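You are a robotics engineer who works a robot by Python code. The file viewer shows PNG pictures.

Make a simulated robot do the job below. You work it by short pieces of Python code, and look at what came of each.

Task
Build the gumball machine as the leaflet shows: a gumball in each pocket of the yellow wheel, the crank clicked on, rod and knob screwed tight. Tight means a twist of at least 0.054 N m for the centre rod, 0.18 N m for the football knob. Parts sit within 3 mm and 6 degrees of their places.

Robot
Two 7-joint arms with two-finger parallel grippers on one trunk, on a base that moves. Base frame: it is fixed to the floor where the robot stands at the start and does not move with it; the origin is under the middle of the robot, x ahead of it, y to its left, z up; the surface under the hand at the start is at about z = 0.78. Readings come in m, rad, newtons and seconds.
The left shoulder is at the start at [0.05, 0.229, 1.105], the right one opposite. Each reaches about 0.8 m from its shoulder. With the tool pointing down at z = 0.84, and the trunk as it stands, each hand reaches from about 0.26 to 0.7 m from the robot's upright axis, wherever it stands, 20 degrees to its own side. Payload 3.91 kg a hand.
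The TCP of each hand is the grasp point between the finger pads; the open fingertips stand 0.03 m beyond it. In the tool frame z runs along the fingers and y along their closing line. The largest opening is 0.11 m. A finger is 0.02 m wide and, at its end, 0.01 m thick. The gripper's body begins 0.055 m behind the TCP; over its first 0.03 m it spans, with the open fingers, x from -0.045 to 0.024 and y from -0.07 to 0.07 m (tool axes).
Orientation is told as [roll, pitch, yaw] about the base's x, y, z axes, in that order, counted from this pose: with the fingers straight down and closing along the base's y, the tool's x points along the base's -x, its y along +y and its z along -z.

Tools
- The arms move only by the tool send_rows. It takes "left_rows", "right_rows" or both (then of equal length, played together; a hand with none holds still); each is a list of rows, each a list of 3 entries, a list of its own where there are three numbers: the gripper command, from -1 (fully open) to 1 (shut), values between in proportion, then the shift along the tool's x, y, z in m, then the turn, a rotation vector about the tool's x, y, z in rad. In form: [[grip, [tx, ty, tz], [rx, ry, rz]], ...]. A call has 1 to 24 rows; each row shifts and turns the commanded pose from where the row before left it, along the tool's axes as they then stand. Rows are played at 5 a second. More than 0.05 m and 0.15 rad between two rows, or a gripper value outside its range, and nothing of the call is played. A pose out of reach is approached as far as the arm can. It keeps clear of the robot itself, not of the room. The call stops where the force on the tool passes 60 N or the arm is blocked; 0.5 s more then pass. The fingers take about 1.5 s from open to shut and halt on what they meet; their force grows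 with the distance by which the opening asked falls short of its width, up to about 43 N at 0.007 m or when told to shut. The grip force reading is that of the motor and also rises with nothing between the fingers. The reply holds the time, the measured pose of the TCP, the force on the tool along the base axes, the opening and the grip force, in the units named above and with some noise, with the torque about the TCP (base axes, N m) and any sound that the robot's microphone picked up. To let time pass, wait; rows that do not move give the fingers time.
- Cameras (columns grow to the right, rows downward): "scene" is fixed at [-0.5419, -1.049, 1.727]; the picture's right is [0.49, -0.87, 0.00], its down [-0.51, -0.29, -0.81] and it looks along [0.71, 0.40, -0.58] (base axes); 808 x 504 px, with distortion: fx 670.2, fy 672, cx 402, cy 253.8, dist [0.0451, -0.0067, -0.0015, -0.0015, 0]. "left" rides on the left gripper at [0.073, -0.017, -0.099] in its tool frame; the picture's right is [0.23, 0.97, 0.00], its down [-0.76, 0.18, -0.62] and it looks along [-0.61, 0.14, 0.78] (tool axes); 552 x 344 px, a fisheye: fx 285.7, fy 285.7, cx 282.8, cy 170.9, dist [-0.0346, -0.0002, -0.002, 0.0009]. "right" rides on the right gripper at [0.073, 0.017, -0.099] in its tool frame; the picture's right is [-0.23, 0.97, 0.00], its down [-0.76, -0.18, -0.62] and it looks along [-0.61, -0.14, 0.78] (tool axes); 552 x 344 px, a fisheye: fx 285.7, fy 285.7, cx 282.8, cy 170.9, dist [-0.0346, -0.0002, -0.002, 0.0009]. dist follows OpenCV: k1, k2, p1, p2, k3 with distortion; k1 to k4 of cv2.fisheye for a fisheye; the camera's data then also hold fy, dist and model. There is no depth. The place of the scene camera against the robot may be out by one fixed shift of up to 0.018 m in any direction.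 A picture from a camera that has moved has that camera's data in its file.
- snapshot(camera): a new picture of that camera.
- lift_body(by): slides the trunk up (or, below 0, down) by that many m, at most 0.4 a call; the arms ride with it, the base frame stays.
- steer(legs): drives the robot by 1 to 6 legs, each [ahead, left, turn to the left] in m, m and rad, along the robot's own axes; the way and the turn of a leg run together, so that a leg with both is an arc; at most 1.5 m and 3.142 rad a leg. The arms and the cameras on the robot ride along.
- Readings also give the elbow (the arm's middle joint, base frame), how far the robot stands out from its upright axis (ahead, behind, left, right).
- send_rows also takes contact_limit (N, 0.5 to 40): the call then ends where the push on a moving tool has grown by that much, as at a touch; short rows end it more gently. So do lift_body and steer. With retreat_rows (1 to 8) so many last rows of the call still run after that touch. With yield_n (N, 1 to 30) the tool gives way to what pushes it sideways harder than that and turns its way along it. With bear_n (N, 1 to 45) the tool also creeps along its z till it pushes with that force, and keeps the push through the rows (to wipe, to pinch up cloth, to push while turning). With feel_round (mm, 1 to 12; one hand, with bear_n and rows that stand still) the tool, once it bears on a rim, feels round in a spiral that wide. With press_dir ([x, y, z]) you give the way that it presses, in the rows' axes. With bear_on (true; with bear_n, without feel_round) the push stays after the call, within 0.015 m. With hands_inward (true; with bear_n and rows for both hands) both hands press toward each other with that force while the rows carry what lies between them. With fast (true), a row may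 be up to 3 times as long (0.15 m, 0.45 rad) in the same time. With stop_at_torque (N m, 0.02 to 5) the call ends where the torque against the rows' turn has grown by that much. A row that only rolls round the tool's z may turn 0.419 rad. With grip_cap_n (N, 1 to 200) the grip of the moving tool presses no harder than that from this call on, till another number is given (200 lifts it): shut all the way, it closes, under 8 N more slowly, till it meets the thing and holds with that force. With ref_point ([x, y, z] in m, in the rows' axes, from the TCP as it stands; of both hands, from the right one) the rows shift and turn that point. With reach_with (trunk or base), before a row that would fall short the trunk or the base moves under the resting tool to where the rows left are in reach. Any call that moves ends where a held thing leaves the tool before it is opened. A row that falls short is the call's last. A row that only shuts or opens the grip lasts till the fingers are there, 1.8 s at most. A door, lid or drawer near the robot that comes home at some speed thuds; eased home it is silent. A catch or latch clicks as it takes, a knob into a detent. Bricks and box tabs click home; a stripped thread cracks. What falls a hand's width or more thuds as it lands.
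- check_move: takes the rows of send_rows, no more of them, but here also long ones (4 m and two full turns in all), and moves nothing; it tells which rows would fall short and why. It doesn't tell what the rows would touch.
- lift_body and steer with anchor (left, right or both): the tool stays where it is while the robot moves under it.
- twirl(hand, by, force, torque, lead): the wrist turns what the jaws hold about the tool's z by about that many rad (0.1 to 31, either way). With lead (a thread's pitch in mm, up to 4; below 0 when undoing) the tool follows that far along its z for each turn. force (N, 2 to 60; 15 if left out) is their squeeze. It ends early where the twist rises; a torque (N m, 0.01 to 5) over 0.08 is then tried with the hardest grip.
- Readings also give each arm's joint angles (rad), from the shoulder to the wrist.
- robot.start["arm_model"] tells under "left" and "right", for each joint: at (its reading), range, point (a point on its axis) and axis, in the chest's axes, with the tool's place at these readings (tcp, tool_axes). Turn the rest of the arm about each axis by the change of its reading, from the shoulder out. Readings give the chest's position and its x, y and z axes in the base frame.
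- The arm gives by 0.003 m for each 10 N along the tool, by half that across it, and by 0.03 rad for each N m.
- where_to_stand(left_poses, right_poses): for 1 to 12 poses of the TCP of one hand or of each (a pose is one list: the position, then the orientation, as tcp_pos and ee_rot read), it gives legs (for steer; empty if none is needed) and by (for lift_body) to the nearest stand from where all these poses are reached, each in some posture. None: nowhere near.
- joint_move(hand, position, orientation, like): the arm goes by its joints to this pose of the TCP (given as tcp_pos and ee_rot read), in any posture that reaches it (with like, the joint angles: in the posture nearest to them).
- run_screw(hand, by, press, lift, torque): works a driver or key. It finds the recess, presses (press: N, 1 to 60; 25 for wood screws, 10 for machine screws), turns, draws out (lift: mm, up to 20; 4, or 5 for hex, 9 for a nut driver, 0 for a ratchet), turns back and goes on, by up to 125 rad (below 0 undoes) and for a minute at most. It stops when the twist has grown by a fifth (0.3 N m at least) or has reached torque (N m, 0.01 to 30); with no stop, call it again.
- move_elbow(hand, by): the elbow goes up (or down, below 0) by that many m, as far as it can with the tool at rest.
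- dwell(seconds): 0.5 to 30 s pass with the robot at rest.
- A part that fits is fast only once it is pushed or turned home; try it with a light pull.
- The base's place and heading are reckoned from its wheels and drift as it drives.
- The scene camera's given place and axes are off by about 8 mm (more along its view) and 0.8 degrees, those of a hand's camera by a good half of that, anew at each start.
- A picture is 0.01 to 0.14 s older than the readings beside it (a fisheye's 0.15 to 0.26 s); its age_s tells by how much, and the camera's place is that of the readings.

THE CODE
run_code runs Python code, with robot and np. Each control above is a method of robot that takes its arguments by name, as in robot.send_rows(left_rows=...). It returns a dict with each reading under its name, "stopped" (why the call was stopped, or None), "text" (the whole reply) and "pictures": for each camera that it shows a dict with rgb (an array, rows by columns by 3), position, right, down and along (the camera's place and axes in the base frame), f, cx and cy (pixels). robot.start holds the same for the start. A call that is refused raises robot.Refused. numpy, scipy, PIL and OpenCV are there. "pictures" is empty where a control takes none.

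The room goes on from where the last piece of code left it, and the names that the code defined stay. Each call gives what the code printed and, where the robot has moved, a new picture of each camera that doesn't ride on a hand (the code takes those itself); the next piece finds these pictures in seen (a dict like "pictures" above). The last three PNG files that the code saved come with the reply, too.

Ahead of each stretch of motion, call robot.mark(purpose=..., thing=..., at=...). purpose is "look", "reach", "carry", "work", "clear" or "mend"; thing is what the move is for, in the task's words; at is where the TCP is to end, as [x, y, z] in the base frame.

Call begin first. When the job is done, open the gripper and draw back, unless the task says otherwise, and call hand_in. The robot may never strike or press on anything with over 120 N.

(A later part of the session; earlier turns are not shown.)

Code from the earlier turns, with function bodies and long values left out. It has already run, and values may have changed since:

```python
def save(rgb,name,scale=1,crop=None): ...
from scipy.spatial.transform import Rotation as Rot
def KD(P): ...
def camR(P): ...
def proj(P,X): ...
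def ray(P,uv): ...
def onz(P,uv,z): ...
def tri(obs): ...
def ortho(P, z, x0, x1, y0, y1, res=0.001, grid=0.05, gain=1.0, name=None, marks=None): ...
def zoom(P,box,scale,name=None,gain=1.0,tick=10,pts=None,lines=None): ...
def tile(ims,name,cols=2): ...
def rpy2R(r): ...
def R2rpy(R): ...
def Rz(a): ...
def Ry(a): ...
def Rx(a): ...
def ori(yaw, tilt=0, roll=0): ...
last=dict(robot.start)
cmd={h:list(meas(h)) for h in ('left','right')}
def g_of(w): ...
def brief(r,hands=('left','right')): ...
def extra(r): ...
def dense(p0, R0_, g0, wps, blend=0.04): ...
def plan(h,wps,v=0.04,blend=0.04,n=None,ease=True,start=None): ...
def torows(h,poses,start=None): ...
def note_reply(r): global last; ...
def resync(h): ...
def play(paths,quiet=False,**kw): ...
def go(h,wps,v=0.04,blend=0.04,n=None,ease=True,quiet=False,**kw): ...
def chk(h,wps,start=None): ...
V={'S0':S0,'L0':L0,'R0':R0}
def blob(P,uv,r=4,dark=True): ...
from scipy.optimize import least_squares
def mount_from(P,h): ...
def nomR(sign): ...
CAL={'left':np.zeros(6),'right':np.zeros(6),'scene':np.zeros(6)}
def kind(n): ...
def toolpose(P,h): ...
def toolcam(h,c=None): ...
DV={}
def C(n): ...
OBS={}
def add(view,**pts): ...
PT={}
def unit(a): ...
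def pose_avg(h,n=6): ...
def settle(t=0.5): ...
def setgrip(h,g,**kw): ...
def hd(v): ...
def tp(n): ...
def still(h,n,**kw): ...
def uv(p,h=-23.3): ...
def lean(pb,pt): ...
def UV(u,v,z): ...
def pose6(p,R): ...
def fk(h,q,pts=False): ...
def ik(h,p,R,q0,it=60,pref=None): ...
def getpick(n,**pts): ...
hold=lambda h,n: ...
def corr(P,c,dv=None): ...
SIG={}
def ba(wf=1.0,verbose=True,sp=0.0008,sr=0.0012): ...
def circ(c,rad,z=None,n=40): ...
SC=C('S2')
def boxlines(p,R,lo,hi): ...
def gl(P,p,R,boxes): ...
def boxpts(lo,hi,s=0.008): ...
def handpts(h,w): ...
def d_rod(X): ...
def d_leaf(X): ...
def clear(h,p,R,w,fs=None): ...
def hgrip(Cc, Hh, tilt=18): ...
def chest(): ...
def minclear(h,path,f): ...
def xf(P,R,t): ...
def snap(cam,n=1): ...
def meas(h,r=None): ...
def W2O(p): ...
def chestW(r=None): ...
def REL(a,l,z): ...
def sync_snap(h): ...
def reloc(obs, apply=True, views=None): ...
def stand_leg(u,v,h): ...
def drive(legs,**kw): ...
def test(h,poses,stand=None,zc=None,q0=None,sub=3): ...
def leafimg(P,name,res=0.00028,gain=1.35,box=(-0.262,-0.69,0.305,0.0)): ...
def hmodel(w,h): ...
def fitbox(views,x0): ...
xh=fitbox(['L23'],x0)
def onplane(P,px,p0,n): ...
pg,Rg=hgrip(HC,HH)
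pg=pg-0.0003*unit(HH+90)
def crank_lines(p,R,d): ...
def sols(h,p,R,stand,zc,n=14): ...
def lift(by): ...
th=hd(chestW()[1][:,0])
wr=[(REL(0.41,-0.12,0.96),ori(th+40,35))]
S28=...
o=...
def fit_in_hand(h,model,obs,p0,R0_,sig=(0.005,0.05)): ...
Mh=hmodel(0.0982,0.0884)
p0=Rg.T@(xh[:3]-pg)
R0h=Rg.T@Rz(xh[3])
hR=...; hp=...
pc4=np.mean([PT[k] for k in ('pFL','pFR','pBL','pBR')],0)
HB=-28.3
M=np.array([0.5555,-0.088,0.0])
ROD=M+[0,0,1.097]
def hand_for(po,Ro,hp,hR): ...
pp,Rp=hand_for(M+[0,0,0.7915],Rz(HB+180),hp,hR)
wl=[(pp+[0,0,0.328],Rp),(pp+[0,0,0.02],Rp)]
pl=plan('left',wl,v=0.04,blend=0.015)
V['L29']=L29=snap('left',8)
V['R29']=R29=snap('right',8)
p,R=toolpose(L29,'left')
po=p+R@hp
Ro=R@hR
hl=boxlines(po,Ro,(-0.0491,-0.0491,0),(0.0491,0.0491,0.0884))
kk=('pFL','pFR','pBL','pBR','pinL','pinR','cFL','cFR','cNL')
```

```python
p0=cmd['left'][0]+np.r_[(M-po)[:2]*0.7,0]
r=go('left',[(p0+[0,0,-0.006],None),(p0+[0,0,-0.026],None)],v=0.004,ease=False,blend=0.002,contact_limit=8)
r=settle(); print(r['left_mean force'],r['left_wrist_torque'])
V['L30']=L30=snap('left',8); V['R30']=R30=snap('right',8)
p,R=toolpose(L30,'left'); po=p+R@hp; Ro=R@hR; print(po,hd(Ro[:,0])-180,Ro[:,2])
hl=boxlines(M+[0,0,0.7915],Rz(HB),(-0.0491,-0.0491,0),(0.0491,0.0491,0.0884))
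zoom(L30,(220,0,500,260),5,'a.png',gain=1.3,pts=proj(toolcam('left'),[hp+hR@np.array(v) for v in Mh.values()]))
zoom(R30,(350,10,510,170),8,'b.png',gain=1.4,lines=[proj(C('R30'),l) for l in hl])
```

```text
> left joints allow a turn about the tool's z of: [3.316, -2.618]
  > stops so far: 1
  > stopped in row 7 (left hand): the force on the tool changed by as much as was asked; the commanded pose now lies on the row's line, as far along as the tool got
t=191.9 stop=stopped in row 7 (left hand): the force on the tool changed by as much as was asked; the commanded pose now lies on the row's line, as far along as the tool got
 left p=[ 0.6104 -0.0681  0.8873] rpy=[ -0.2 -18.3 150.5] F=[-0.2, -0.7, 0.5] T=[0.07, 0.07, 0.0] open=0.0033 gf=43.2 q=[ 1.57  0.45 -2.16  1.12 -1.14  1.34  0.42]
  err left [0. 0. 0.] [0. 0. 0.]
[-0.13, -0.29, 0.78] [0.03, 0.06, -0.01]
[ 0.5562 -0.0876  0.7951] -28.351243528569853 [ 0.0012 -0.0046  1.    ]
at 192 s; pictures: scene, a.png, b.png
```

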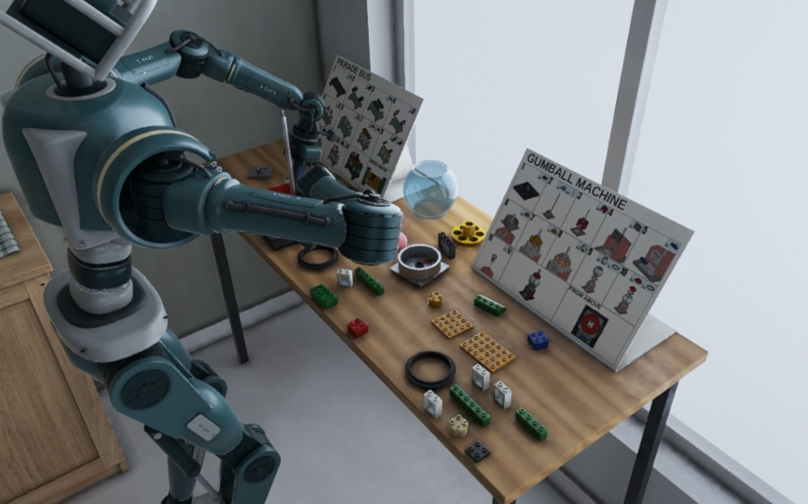

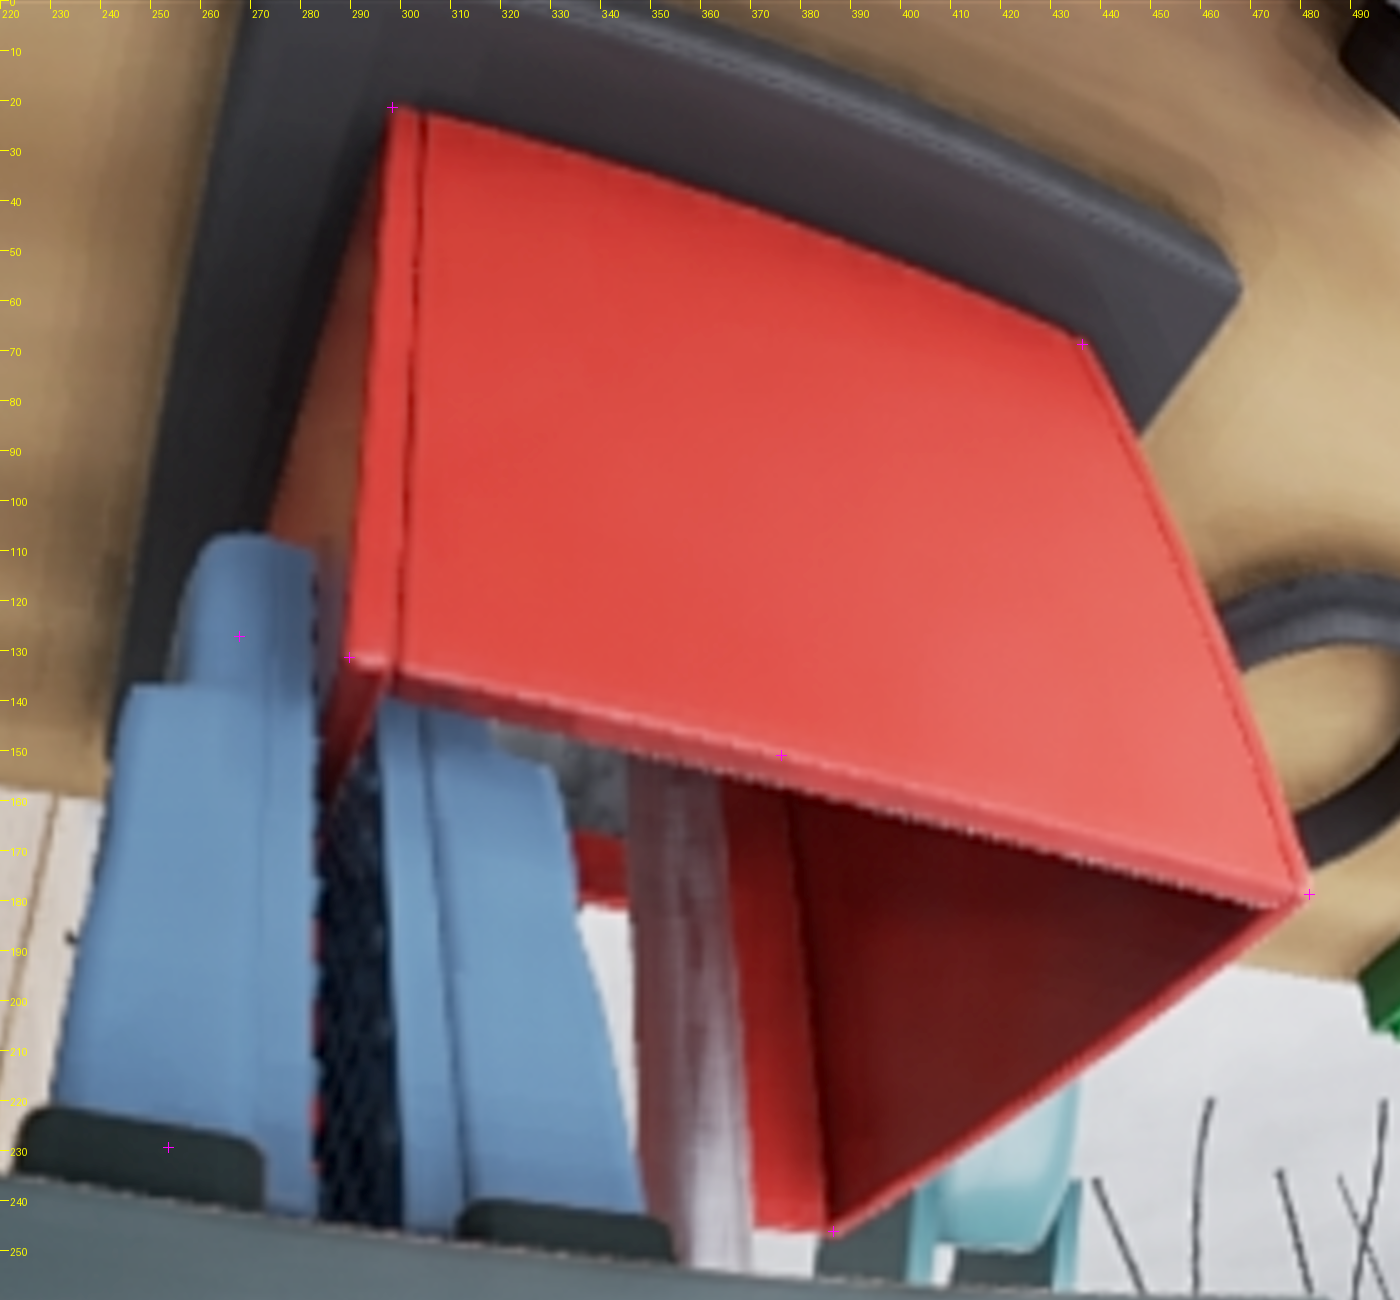

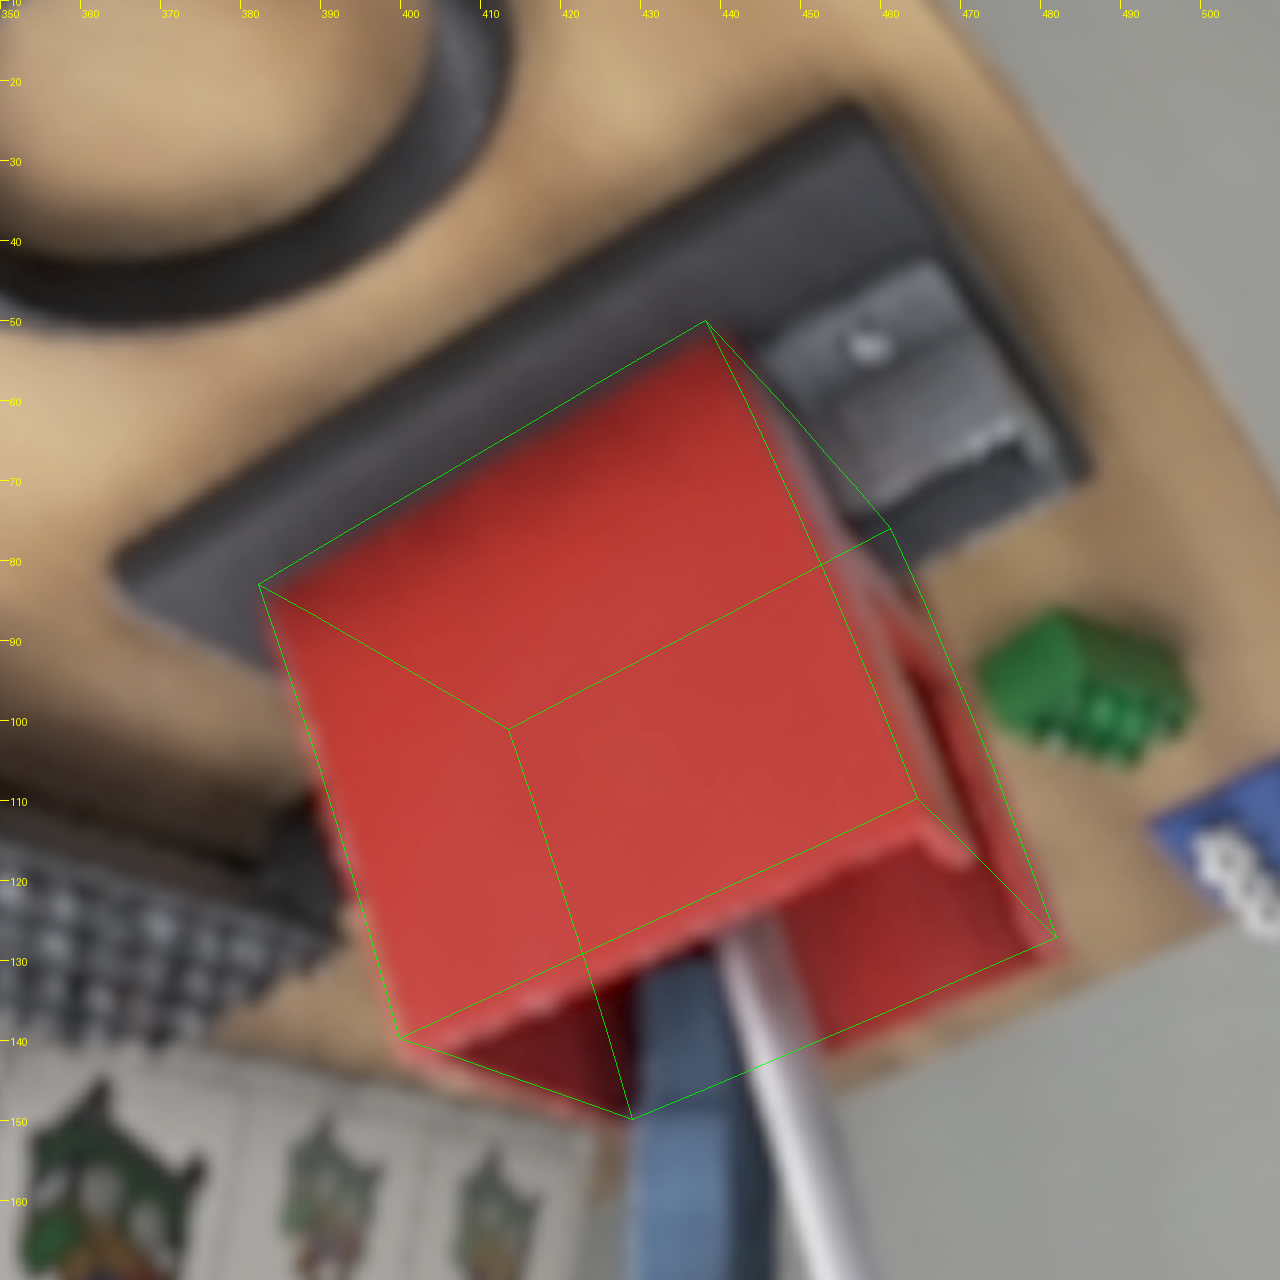

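```python
A,B_,C_,D=[PT[k] for k in ('cpA','cpB','cpC','cpD')]; print(A,B_,C_,D,PT['cpH'])
hcp=hd(A+D-B_-C_); print(hcp,hd(D+C_-A-B_)-90,np.linalg.norm(A-D),np.linalg.norm(A-B_))
sync_snap('left')
p0,R0_=cmd['left']
robot.mark(purpose='clear',thing='red housing',at=W2O(p0+[0,0,0.06]))
r=play({'left':[(p0,R0_,g_of(0.018))]*2},quiet=True)
Rcp=ori(hcp+180); pcp=np.r_[PT['cpH'][:2],0.8225]
wl=[(p0-0.055*R0_[:,2],None,g_of(0.02)),(UV(0.61,0.30,0.955),ori(175,10),g_of(0.04)),(pcp+[0,0,0.06],Rcp,g_of(0.04))]
chk('left',wl+[(pcp,Rcp)])
pl=plan('left',wl,v=0.04,blend=0.025); print(minclear('left',pl,d_rod))
robot.mark(purpose='reach',thing='coin plate',at=W2O(pcp))
r=play({'left':pl})
settle()
V['L31']=L31=snap('left',8); V['R31']=R31=snap('right',8)
zoom(L31,(190,0,390,170),8,'a.png',gain=1.3)
hl=boxlines(M+[0,0,0.794],Rz(HB),(-0.0491,-0.0491,0),(0.0491,0.0491,0.0884))
zoom(R31,(350,10,510,170),8,'b.png',gain=1.4,lines=[proj(C('R31'),l) for l in hl])
```

```text
[0.7622 0.1575 0.7908] [0.7207 0.1335 0.789 ] [0.6865 0.1875 0.7899] [0.728  0.2132 0.7904] [0.721  0.1703 0.8005]
30.844600232347553 31.920473127646915 0.0653422492941005 0.048030366390167153
every row is in reach
[ 27.  40.  53.  77. 104. 130. 153. 178. 203. 229. 245. 252.]
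  > left joints allow a turn about the tool's z of: [3.84, -2.094]
  > stops so far: 1
t=196.9 stop=None
 left p=[0.7283 0.1609 0.8813] rpy=[   0.2    0.  -150.1] F=[-0.4, 0.0, 0.0] T=[0.02, 0.02, -0.02] open=0.0402 gf=0.1 q=[ 1.55  0.88 -2.18  0.95 -1.18  1.07  0.89]
  err left [-0.2 -0.3 -1.2] [-0.15 -0.09  0.19]
at 197 s; pictures: scene, a.png, b.png
```

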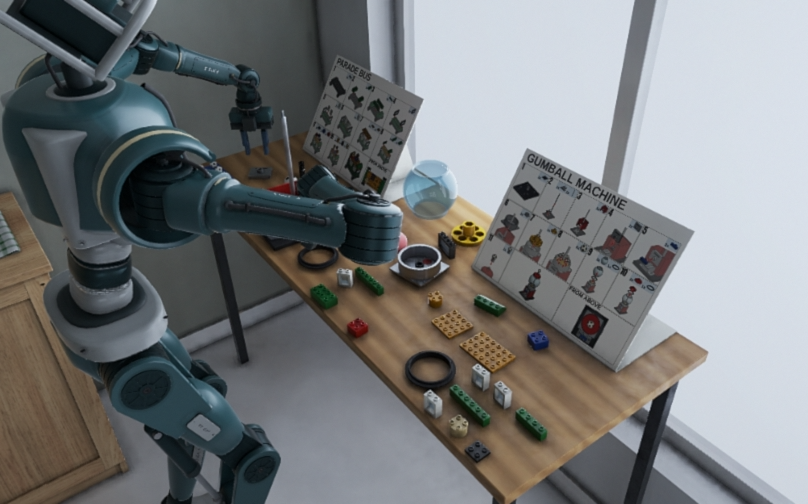

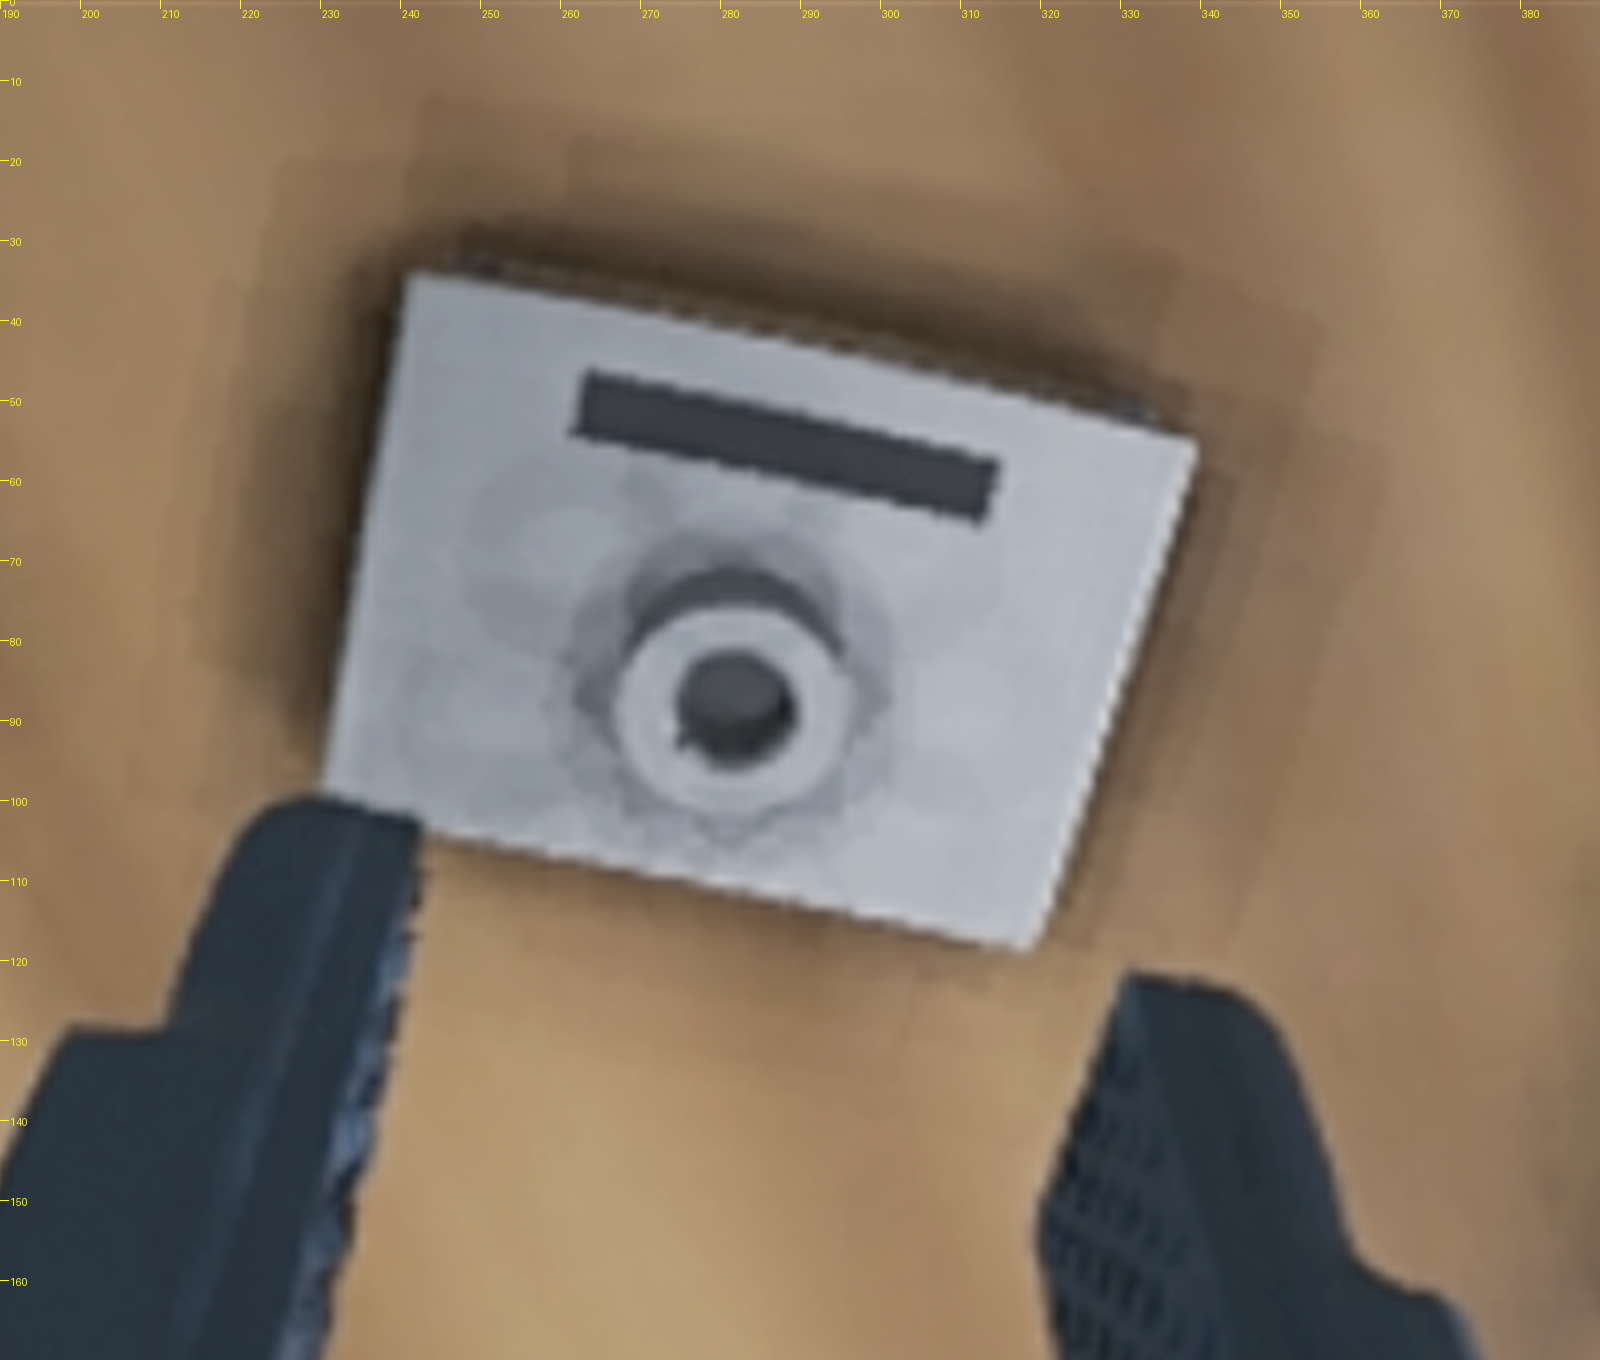

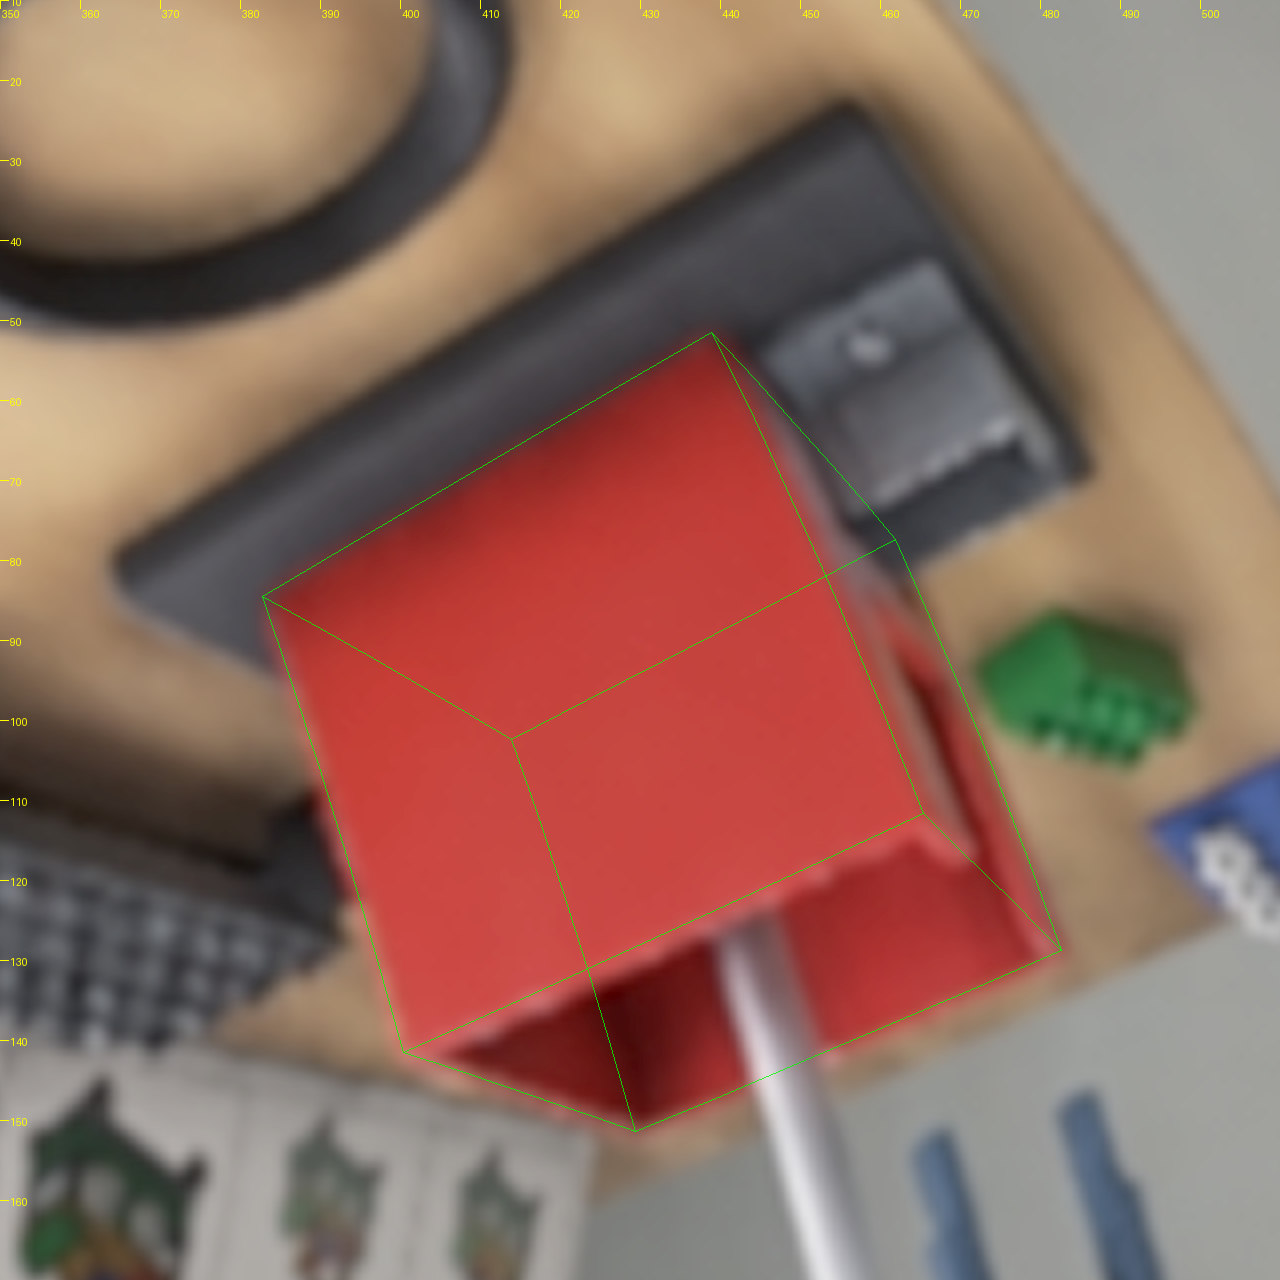

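```python
add('L31',cpD=(240.8,33.6),cpA=(340,55),cpB=(319,119.3),cpH=(281.7,88.6))
for v in ('L11','L0'): OBS['cpB'].pop(v,None)
OBS['cpC'].pop('L0',None)
SIG['L28']=SIG['R28']=SIG['L31']=np.r_[0.0012,0.0012,0.0008,0.0012,0.0012,0.002]
for k in ('o1','o2'): OBS[k].pop('R21',None)
ba(wf=0.7,verbose=False); SC=C('S2')
print(CAL,DV['L31'])
A,B_,C_,D=[PT[k] for k in ('cpA','cpB','cpC','cpD')]; print(A,B_,C_,D,PT['cpH'])
zf=np.mean([A[2],B_[2],D[2]]); q=onz(C('L31'),[(240.8,33.6),(340,55),(319,119.3),(229.8,101.5)],zf)
hcp=np.mean([hd(q[0]-q[1])-90,hd(q[1]-q[2]),hd(q[0]-q[3]),hd(q[3]-q[2])-90]); print(zf,hd(q[0]-q[1])-90,hd(q[1]-q[2]),hd(q[0]-q[3]),hd(q[3]-q[2])-90)
Hb=onz(C('L31'),(281.7,88.6),PT['cpH'][2])[0]
print((q-Hb)@Rz(hcp))
print('boss dia',29.8/284*np.linalg.norm(Hb-C('L31')['position']),'hole',15.3/284*np.linalg.norm(Hb-C('L31')['position']))
p,R=tp('L31'); off=p-cmd['left'][0]; dR=R@cmd['left'][1].T; print(off,np.degrees(Rot.from_matrix(dR).as_rotvec()))
Rcp=dR.T@ori(hcp+180); pcp=np.r_[Hb[:2],zf+0.0315]
r=go('left',[(pcp-off+[0,0,0.02],Rcp,g_of(0.03))],v=0.025)
r=go('left',[(pcp-off,Rcp)],v=0.008,contact_limit=4)
settle()
V['L32']=L32=snap('left',6)
p,R=toolpose(L32,'left'); print(p,pcp)
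zoom(L32,(190,30,390,200),7,'a.png',gain=1.3,pts=proj(toolcam('left'),[(0,0,0.021),(0,0,0.0315)]))
```

```text
rms 0.3618641992328443
{'left': array([-0.0003, -0.0019,  0.0142, -0.0014, -0.0007, -0.0035, -0.0062]), 'right': array([ 0.002 , -0.0008,  0.0119, -0.001 ,  0.0009, -0.0069, -0.0053]), 'scene': array([-0.0047,  0.0103,  0.002 ,  0.0027, -0.0137,  0.0091, -0.0044])} [ 0.0011 -0.0008 -0.0001 -0.0001 -0.0002  0.0007]
[0.7621 0.1583 0.7901] [0.7206 0.1332 0.7911] [0.6866 0.188  0.7902] [0.7281 0.2132 0.7903] [0.7209 0.1706 0.8002]
0.7904658234869987 31.773735439358006 31.525232106425715 31.913196929825865 31.275282358294334
[[ 0.0285  0.0324 -0.0098]
 [ 0.0286 -0.0319 -0.0098]
 [-0.0209 -0.0318 -0.0098]
 [-0.0205  0.0321 -0.0098]]
boss dia 0.018980726068251585 hole 0.009745137880679506
[ 0.0007 -0.     -0.0012] [-0.2203 -0.0922  0.1175]
  > left joints allow a turn about the tool's z of: [3.84, -2.269]
  > stops so far: 1
t=198.4 stop=None
 left p=[0.7264 0.1627 0.8407] rpy=[   0.2    0.  -149.7] F=[-0.5, 0.4, 0.4] T=[-0.01, -0.01, 0.02] open=0.0303 gf=0.0 q=[ 1.44  0.83 -2.15  0.85 -1.15  1.01  0.85]
  err left [-1.5  1.  -2.5] [-0.37 -0.18 -0.07]
  > left joints allow a turn about the tool's z of: [3.84, -2.269]
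  > stops so far: 1
t=199.7 stop=None
 left p=[0.7268 0.1621 0.8225] rpy=[   0.2    0.1 -149.7] F=[-0.1, 0.4, 3.4] T=[0.05, 0.04, 0.01] open=0.0303 gf=0.1 q=[ 1.37  0.79 -2.13  0.78 -1.13  0.99  0.81]
  err left [-1.1  0.4 -0.7] [-0.31 -0.28 -0.07]
[0.7193 0.1717 0.8223] [0.721  0.1707 0.822 ]
at 200 s; pictures: scene, a.png
```

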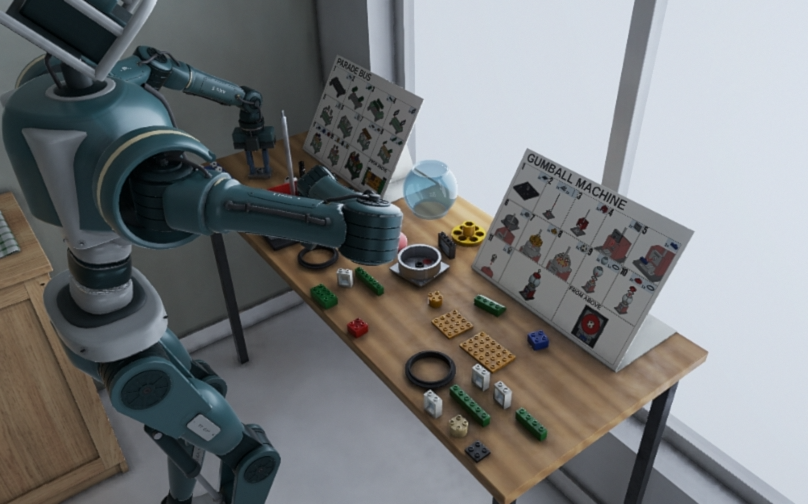

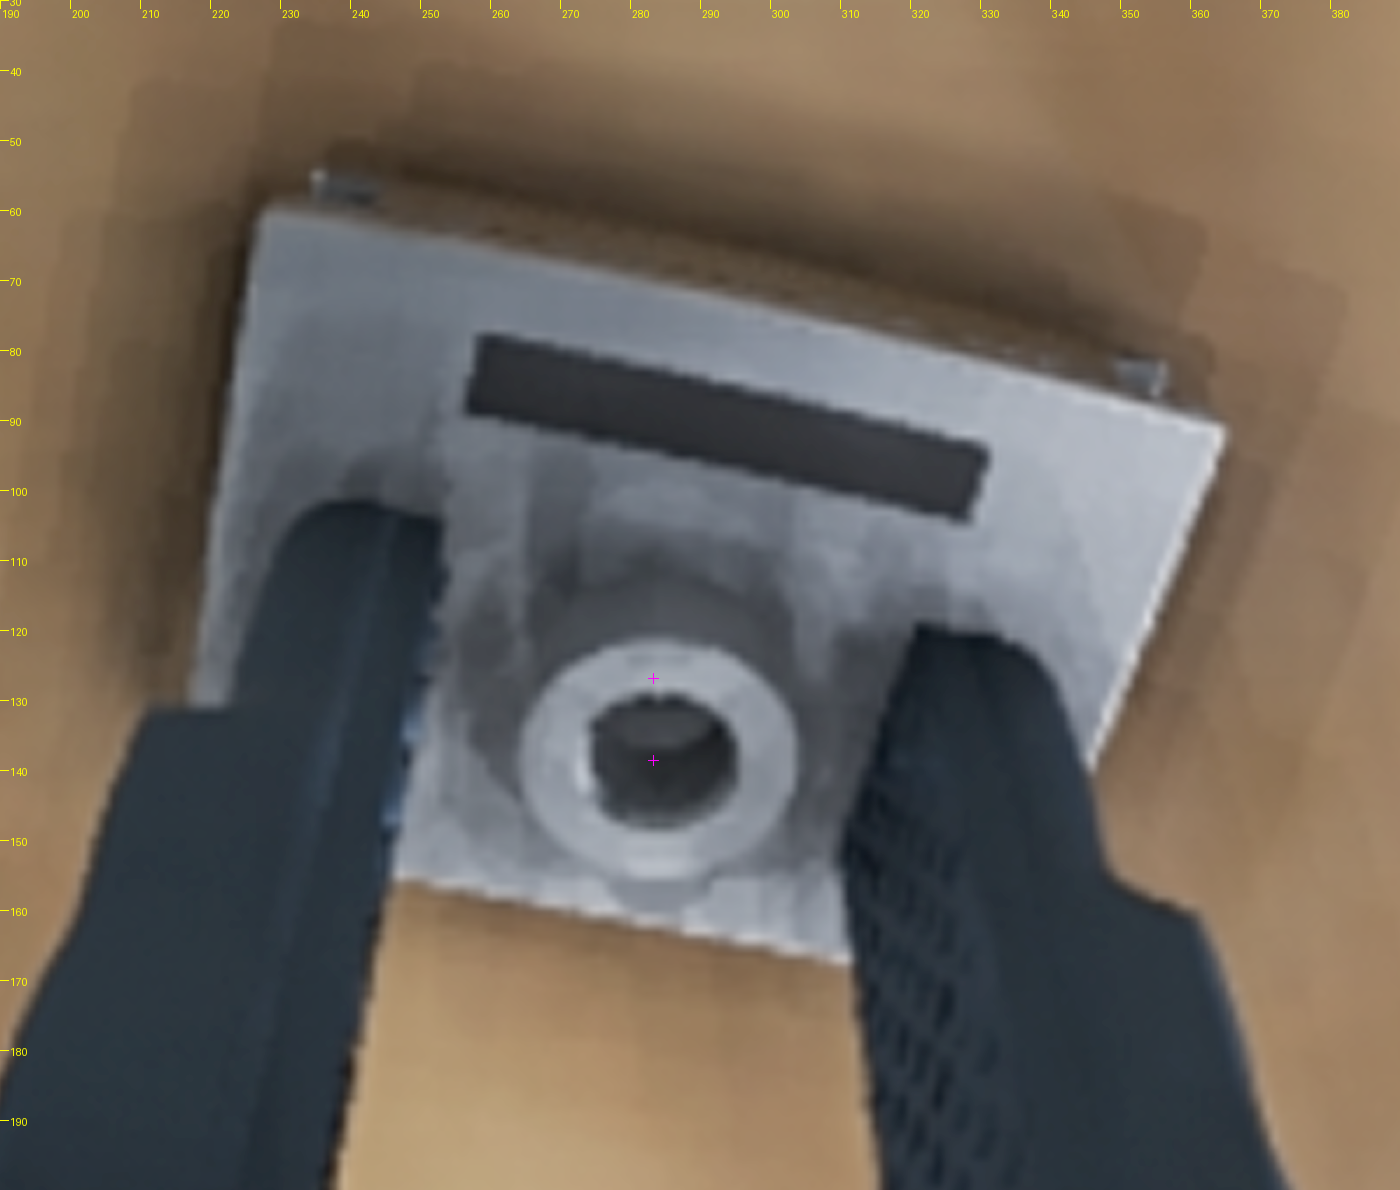

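```python
cmd['left'][0]=cmd['left'][0]+[0,0,0.0009]
r=play({'left':[(cmd['left'][0],cmd['left'][1],g_of(0.024))]},quiet=True)
r=setgrip('left',1.0)
def MF(a,l,z): return M+a*unit(HB)+l*unit(HB+90)+[0,0,z]
RF=ori(HB,90,180)
pF=MF(-0.049-0.004-0.031,0,0.91)
p0=cmd['left'][0]
for mid in (-85,-100):
    wl=[(p0+[0,0,0.06],None),(UV(0.50,0.38,0.93),ori(mid+200,0)@Ry(-20)),(UV(0.43,0.27,0.94),ori(mid,75,180)),(pF-0.02*unit(HB)+[0,0,0.02],RF),(pF,RF),(pF-[0,0,0.06],RF)]
    print(mid); rr=chk('left',wl); test('left',[(w[0],w[1] if w[1] is not None else cmd['left'][1]) for w in wl],sub=8)
print(rr)
```

```text
> left joints allow a turn about the tool's z of: [3.84, -2.269]
  > stops so far: 1
t=201.4 stop=None
 left p=[0.7269 0.1619 0.8225] rpy=[  -0.1    0.  -149.6] F=[0.6, 0.0, 3.1] T=[0.05, 0.03, -0.02] open=0.0172 gf=43.0 q=[ 1.37  0.79 -2.13  0.78 -1.13  0.99  0.82]
  err left [-1.   0.2 -1.6] [-0.17 -0.06 -0.01]
-85
every row is in reach
left [0.594 0.442 0.884] q [ 1.25  0.94 -1.54  0.95 -1.6   1.28  0.94] err 0.0mm 0.0deg elbow [0.31 0.42 1.16]
left [0.5  0.38 0.93] q [ 1.46  1.07 -1.78  1.53 -1.71  1.6  -0.28] err 0.0mm 0.0deg elbow [0.28 0.44 1.2 ]
left [0.43 0.27 0.94] q [ 0.71  1.54 -1.52  1.8   0.17  0.81 -2.4 ] err 0.0mm 0.0deg elbow [0.14 0.48 1.2 ]
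left [0.441 0.148 0.93 ] q [-0.66 -0.   -0.04  2.18 -1.08  0.11 -2.09] err 0.0mm 0.0deg elbow [-0.05  0.16  0.97]
left [0.461 0.146 0.91 ] q [-0.58 -0.07 -0.    2.07 -1.15  0.17 -2.05] err 0.0mm 0.0deg elbow [-0.02  0.14  0.95]
left [0.461 0.146 0.85 ] q [-0.53 -0.18  0.1   1.84 -0.92  0.38 -2.37] err 0.0mm 0.0deg elbow [-0.01  0.11  0.95]
-100
every row is in reach
left [0.594 0.442 0.884] q [ 1.25  0.94 -1.54  0.95 -1.6   1.28  0.94] err 0.0mm 0.0deg elbow [0.31 0.42 1.16]
left [0.5  0.38 0.93] q [ 1.45  1.1  -1.77  1.61 -1.8   1.57 -0.47] err 0.0mm 0.0deg elbow [0.27 0.44 1.2 ]
left [0.43 0.27 0.94] q [ 0.68  1.44 -1.38  1.63 -0.12  1.07 -2.2 ] err 0.0mm 0.0deg elbow [0.16 0.48 1.18]
left [0.441 0.148 0.93 ] q [-0.66 -0.   -0.04  2.18 -1.09  0.11 -2.08] err 0.0mm 0.0deg elbow [-0.05  0.16  0.97]
left [0.461 0.146 0.91 ] q [-0.58 -0.07 -0.    2.07 -1.16  0.17 -2.05] err 0.0mm 0.0deg elbow [-0.02  0.14  0.95]
left [0.461 0.146 0.85 ] q [-0.53 -0.18  0.1   1.84 -0.92  0.38 -2.37] err 0.0mm 0.0deg elbow [-0.01  0.11  0.95]
{'stopped': None, 'text': 'every row is in reach', 'every row is in reach': '', 'pictures': {}}
at 201 s; pictures: scene
```

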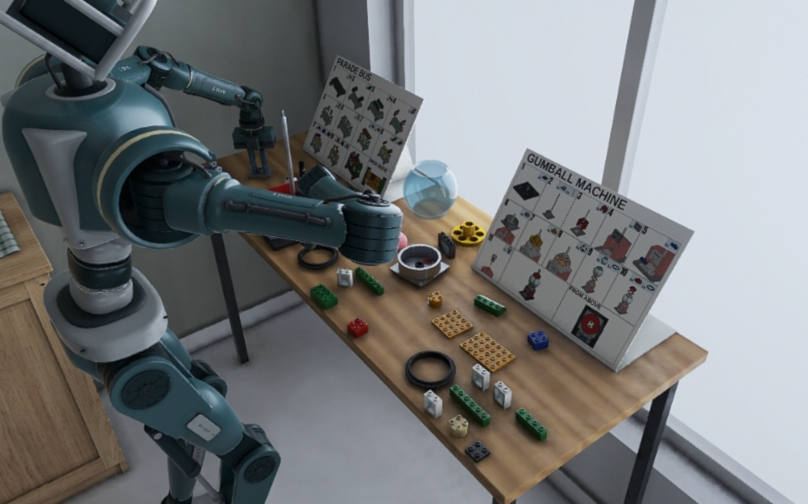

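```python
cb=onz(SC,(127,470),0)[0]; d=ray(SC,(52,269))[0]; t=((cb-SC['position'])[:2]@d[:2])/(d[:2]@d[:2]); print('cabinet corner',uv(cb)[0],uv(SC['position']+d*t)[0])
pF=MF(-0.0838,0,0.913)
robot.mark(purpose='carry',thing='coin plate',at=W2O(pF-[0,0,0.06]))
wl=[(p0+[0,0,0.06],None),(UV(0.50,0.38,0.93),ori(115,0)@Ry(-20)),(UV(0.43,0.27,0.94),ori(-85,75,180)),(pF-0.02*unit(HB)+[0,0,0.015],RF),(pF,RF)]
pl=plan('left',wl,v=0.04,blend=0.04); print(len(pl))
r=play({'left':pl})
print(r['left_elbow'],r['chest position'])
settle()
V['L33']=L33=snap('left',10); V['R33']=R33=snap('right',10); V['S33']=S33=snap('scene',6)
p,R=toolpose(L33,'left'); print(p,pF,np.degrees(Rot.from_matrix(R@RF.T).as_rotvec()))
hl=boxlines(M+[0,0,0.794],Rz(HB),(-0.0491,-0.0491,0),(0.0491,0.0491,0.0884))
zoom(L33,(150,30,420,250),5.5,'a.png',gain=1.3,lines=[proj(C('L33'),l) for l in hl])
zoom(R33,(430,90,530,190),12,'b.png',gain=1.4)
```

```text
cabinet corner [-0.008   0.3691  0.    ] [0.0043 0.3683 0.7578]
40
  > left joints allow a turn about the tool's z of: [2.443, -3.316]
  > stops so far: 1
  > left joints allow a turn about the tool's z of: [0.873, -6.283]
  > stops so far: 1
t=212.4 stop=None
 left p=[ 0.4848 -0.0531  0.9107] rpy=[168.7  89.7 -40.7] F=[0.0, 0.4, -0.6] T=[0.01, 0.04, 0.02] open=0.0169 gf=42.9 q=[-0.57  0.07 -0.09  2.06 -0.1   0.09 -3.03]
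  err left [-0.3 -0.4 -2.3] [-0.21 -0.26 -0.08]
[0.0598, 0.1851, 0.9549] [0.0574, -0.084, 1.2275]
[ 0.4822 -0.048   0.9118] [ 0.4817 -0.0483  0.913 ] [-0.1551 -0.2672 -0.1034]
at 213 s; pictures: scene, a.png, b.png
```

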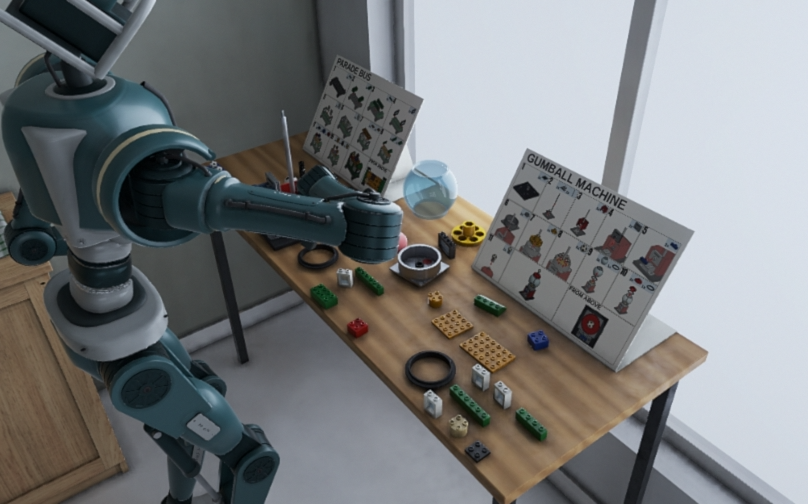

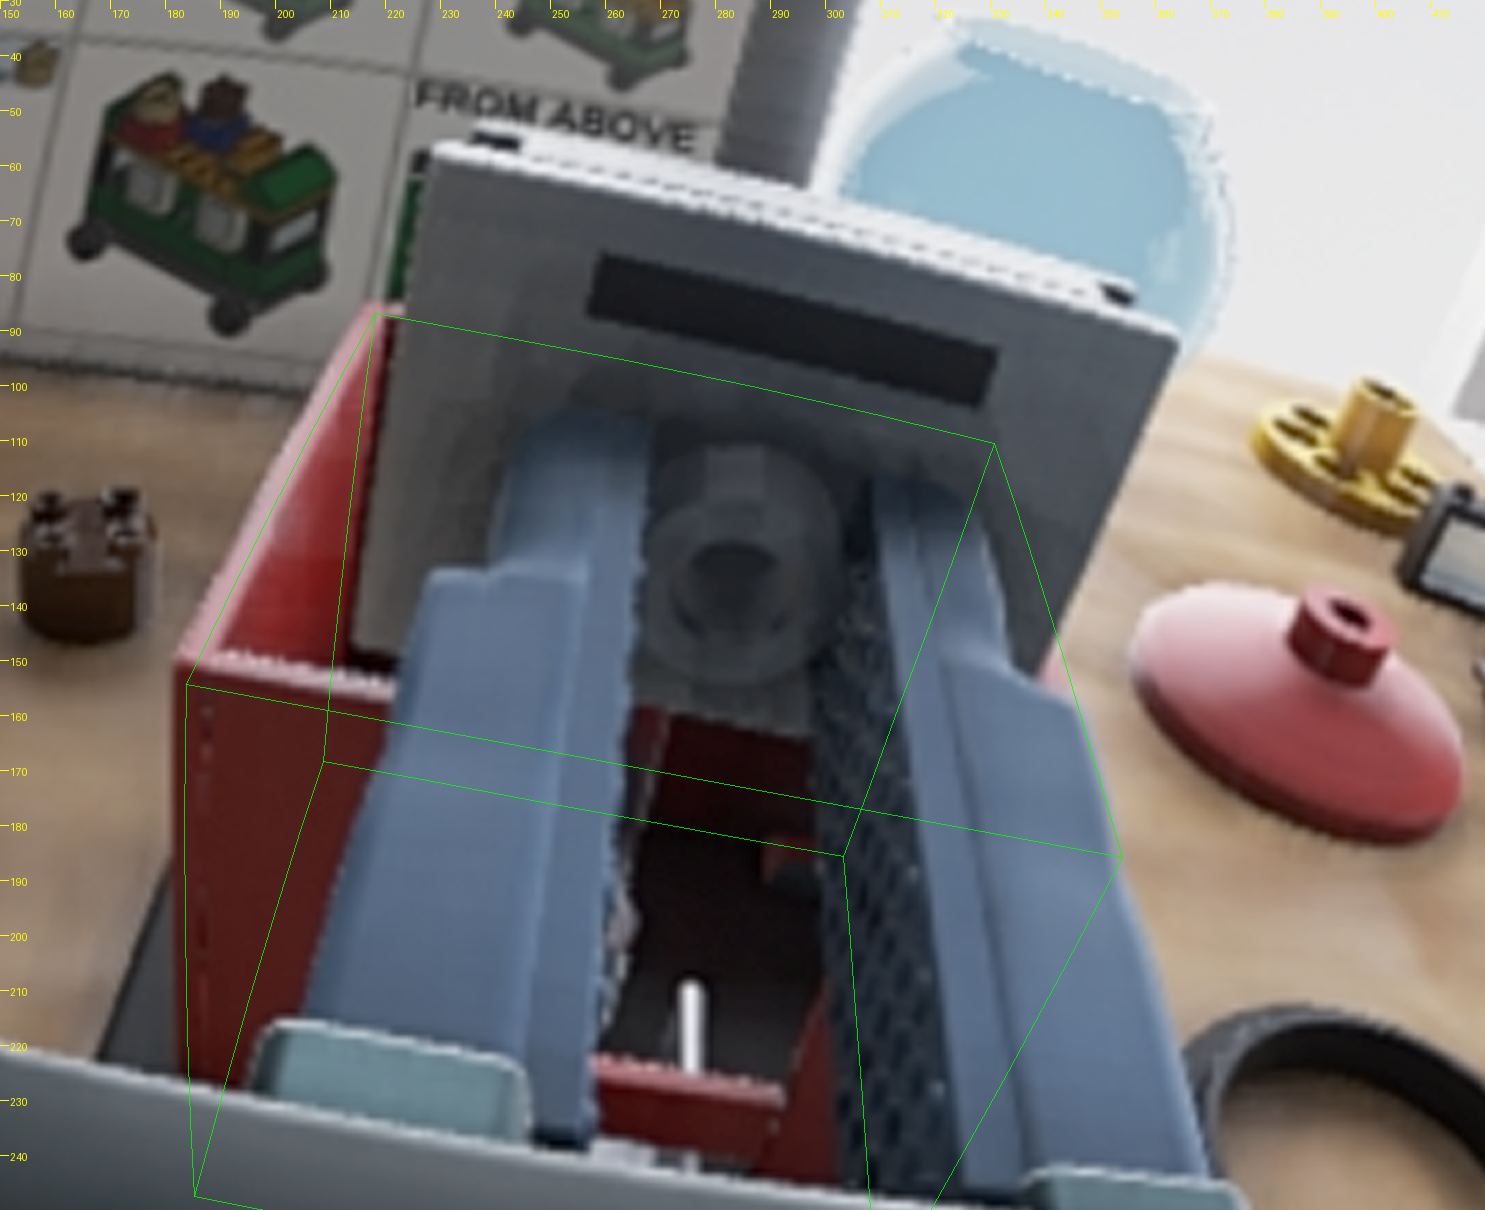

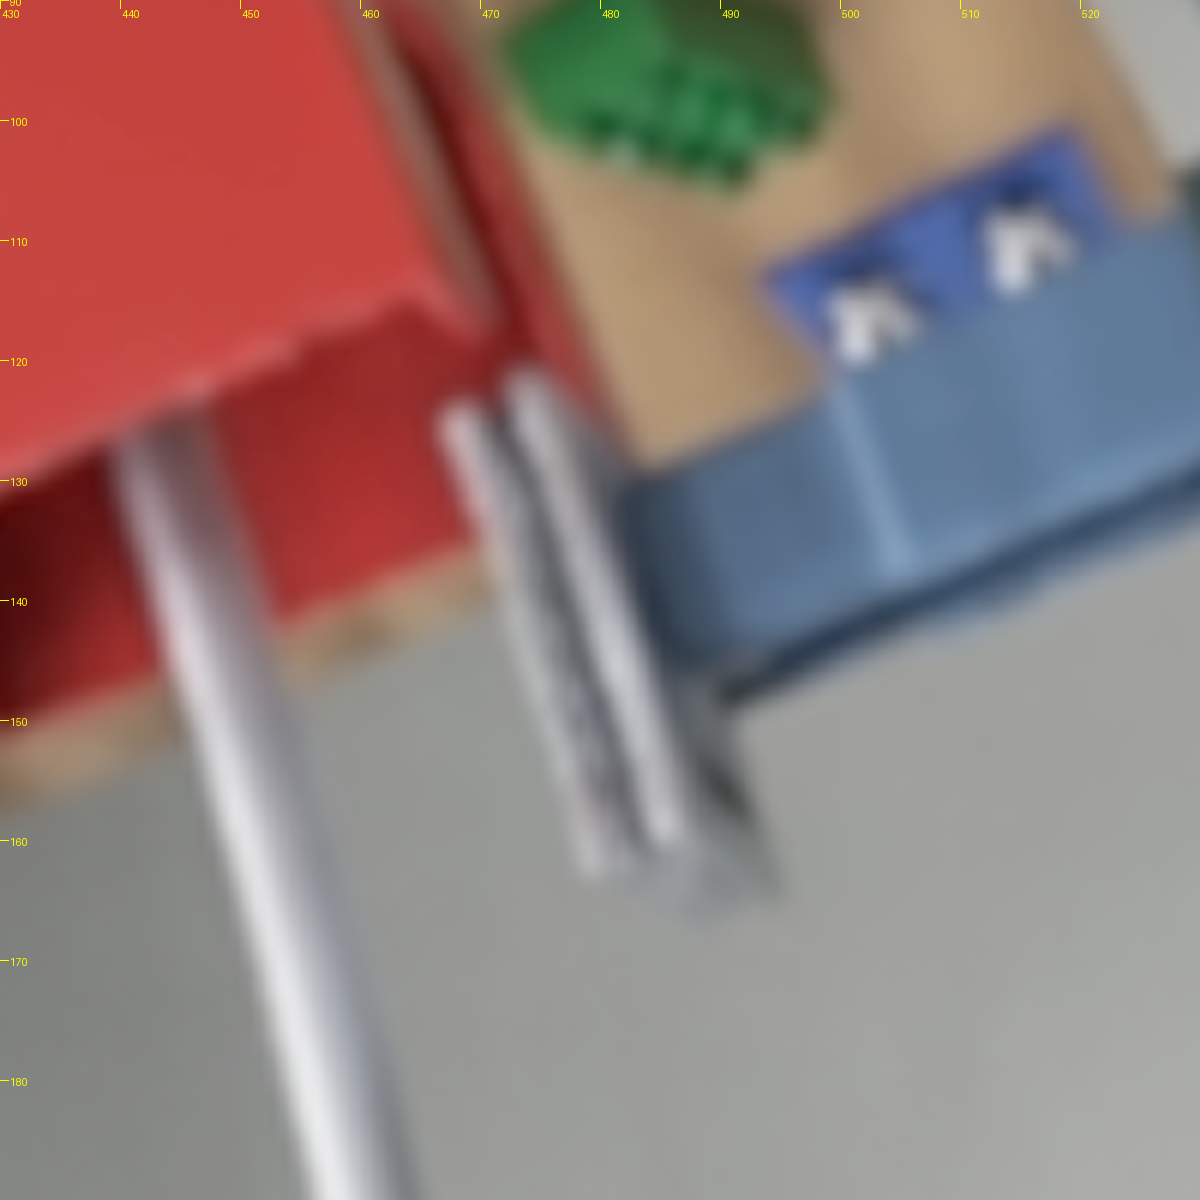

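```python
import inspect
V['L34']=snap('left',8); V['R34']=snap('right',8); V['S34']=snap('scene',8)
zoom(C('L34'),(130,50,430,300),4,'a.png',gain=1.3)
zoom(C('R34'),(420,70,530,170),10,'b.png',gain=1.3)
zoom(C('R34'),(0,0,552,344),2,'c.png',gain=1.2,tick=50)
print(tp('L34'),cmd['left'],cmd['right'])
```

```text
(array([ 0.4822, -0.048 ,  0.9118]), array([[-0.0047, -0.4757,  0.8796],
       [ 0.0027, -0.8796, -0.4757],
       [ 1.    ,  0.0002,  0.0054]])) [array([ 0.4817, -0.0483,  0.913 ]), array([[ 0.    , -0.4741,  0.8805],
       [ 0.    , -0.8805, -0.4741],
       [ 1.    ,  0.    , -0.    ]])] [array([ 0.391 , -0.3491,  0.9627]), array([[-0.7748, -0.3205,  0.545 ],
       [-0.2613,  0.9472,  0.1856],
       [-0.5757,  0.0014, -0.8176]])]
at 213 s; pictures: a.png, b.png, c.png
```

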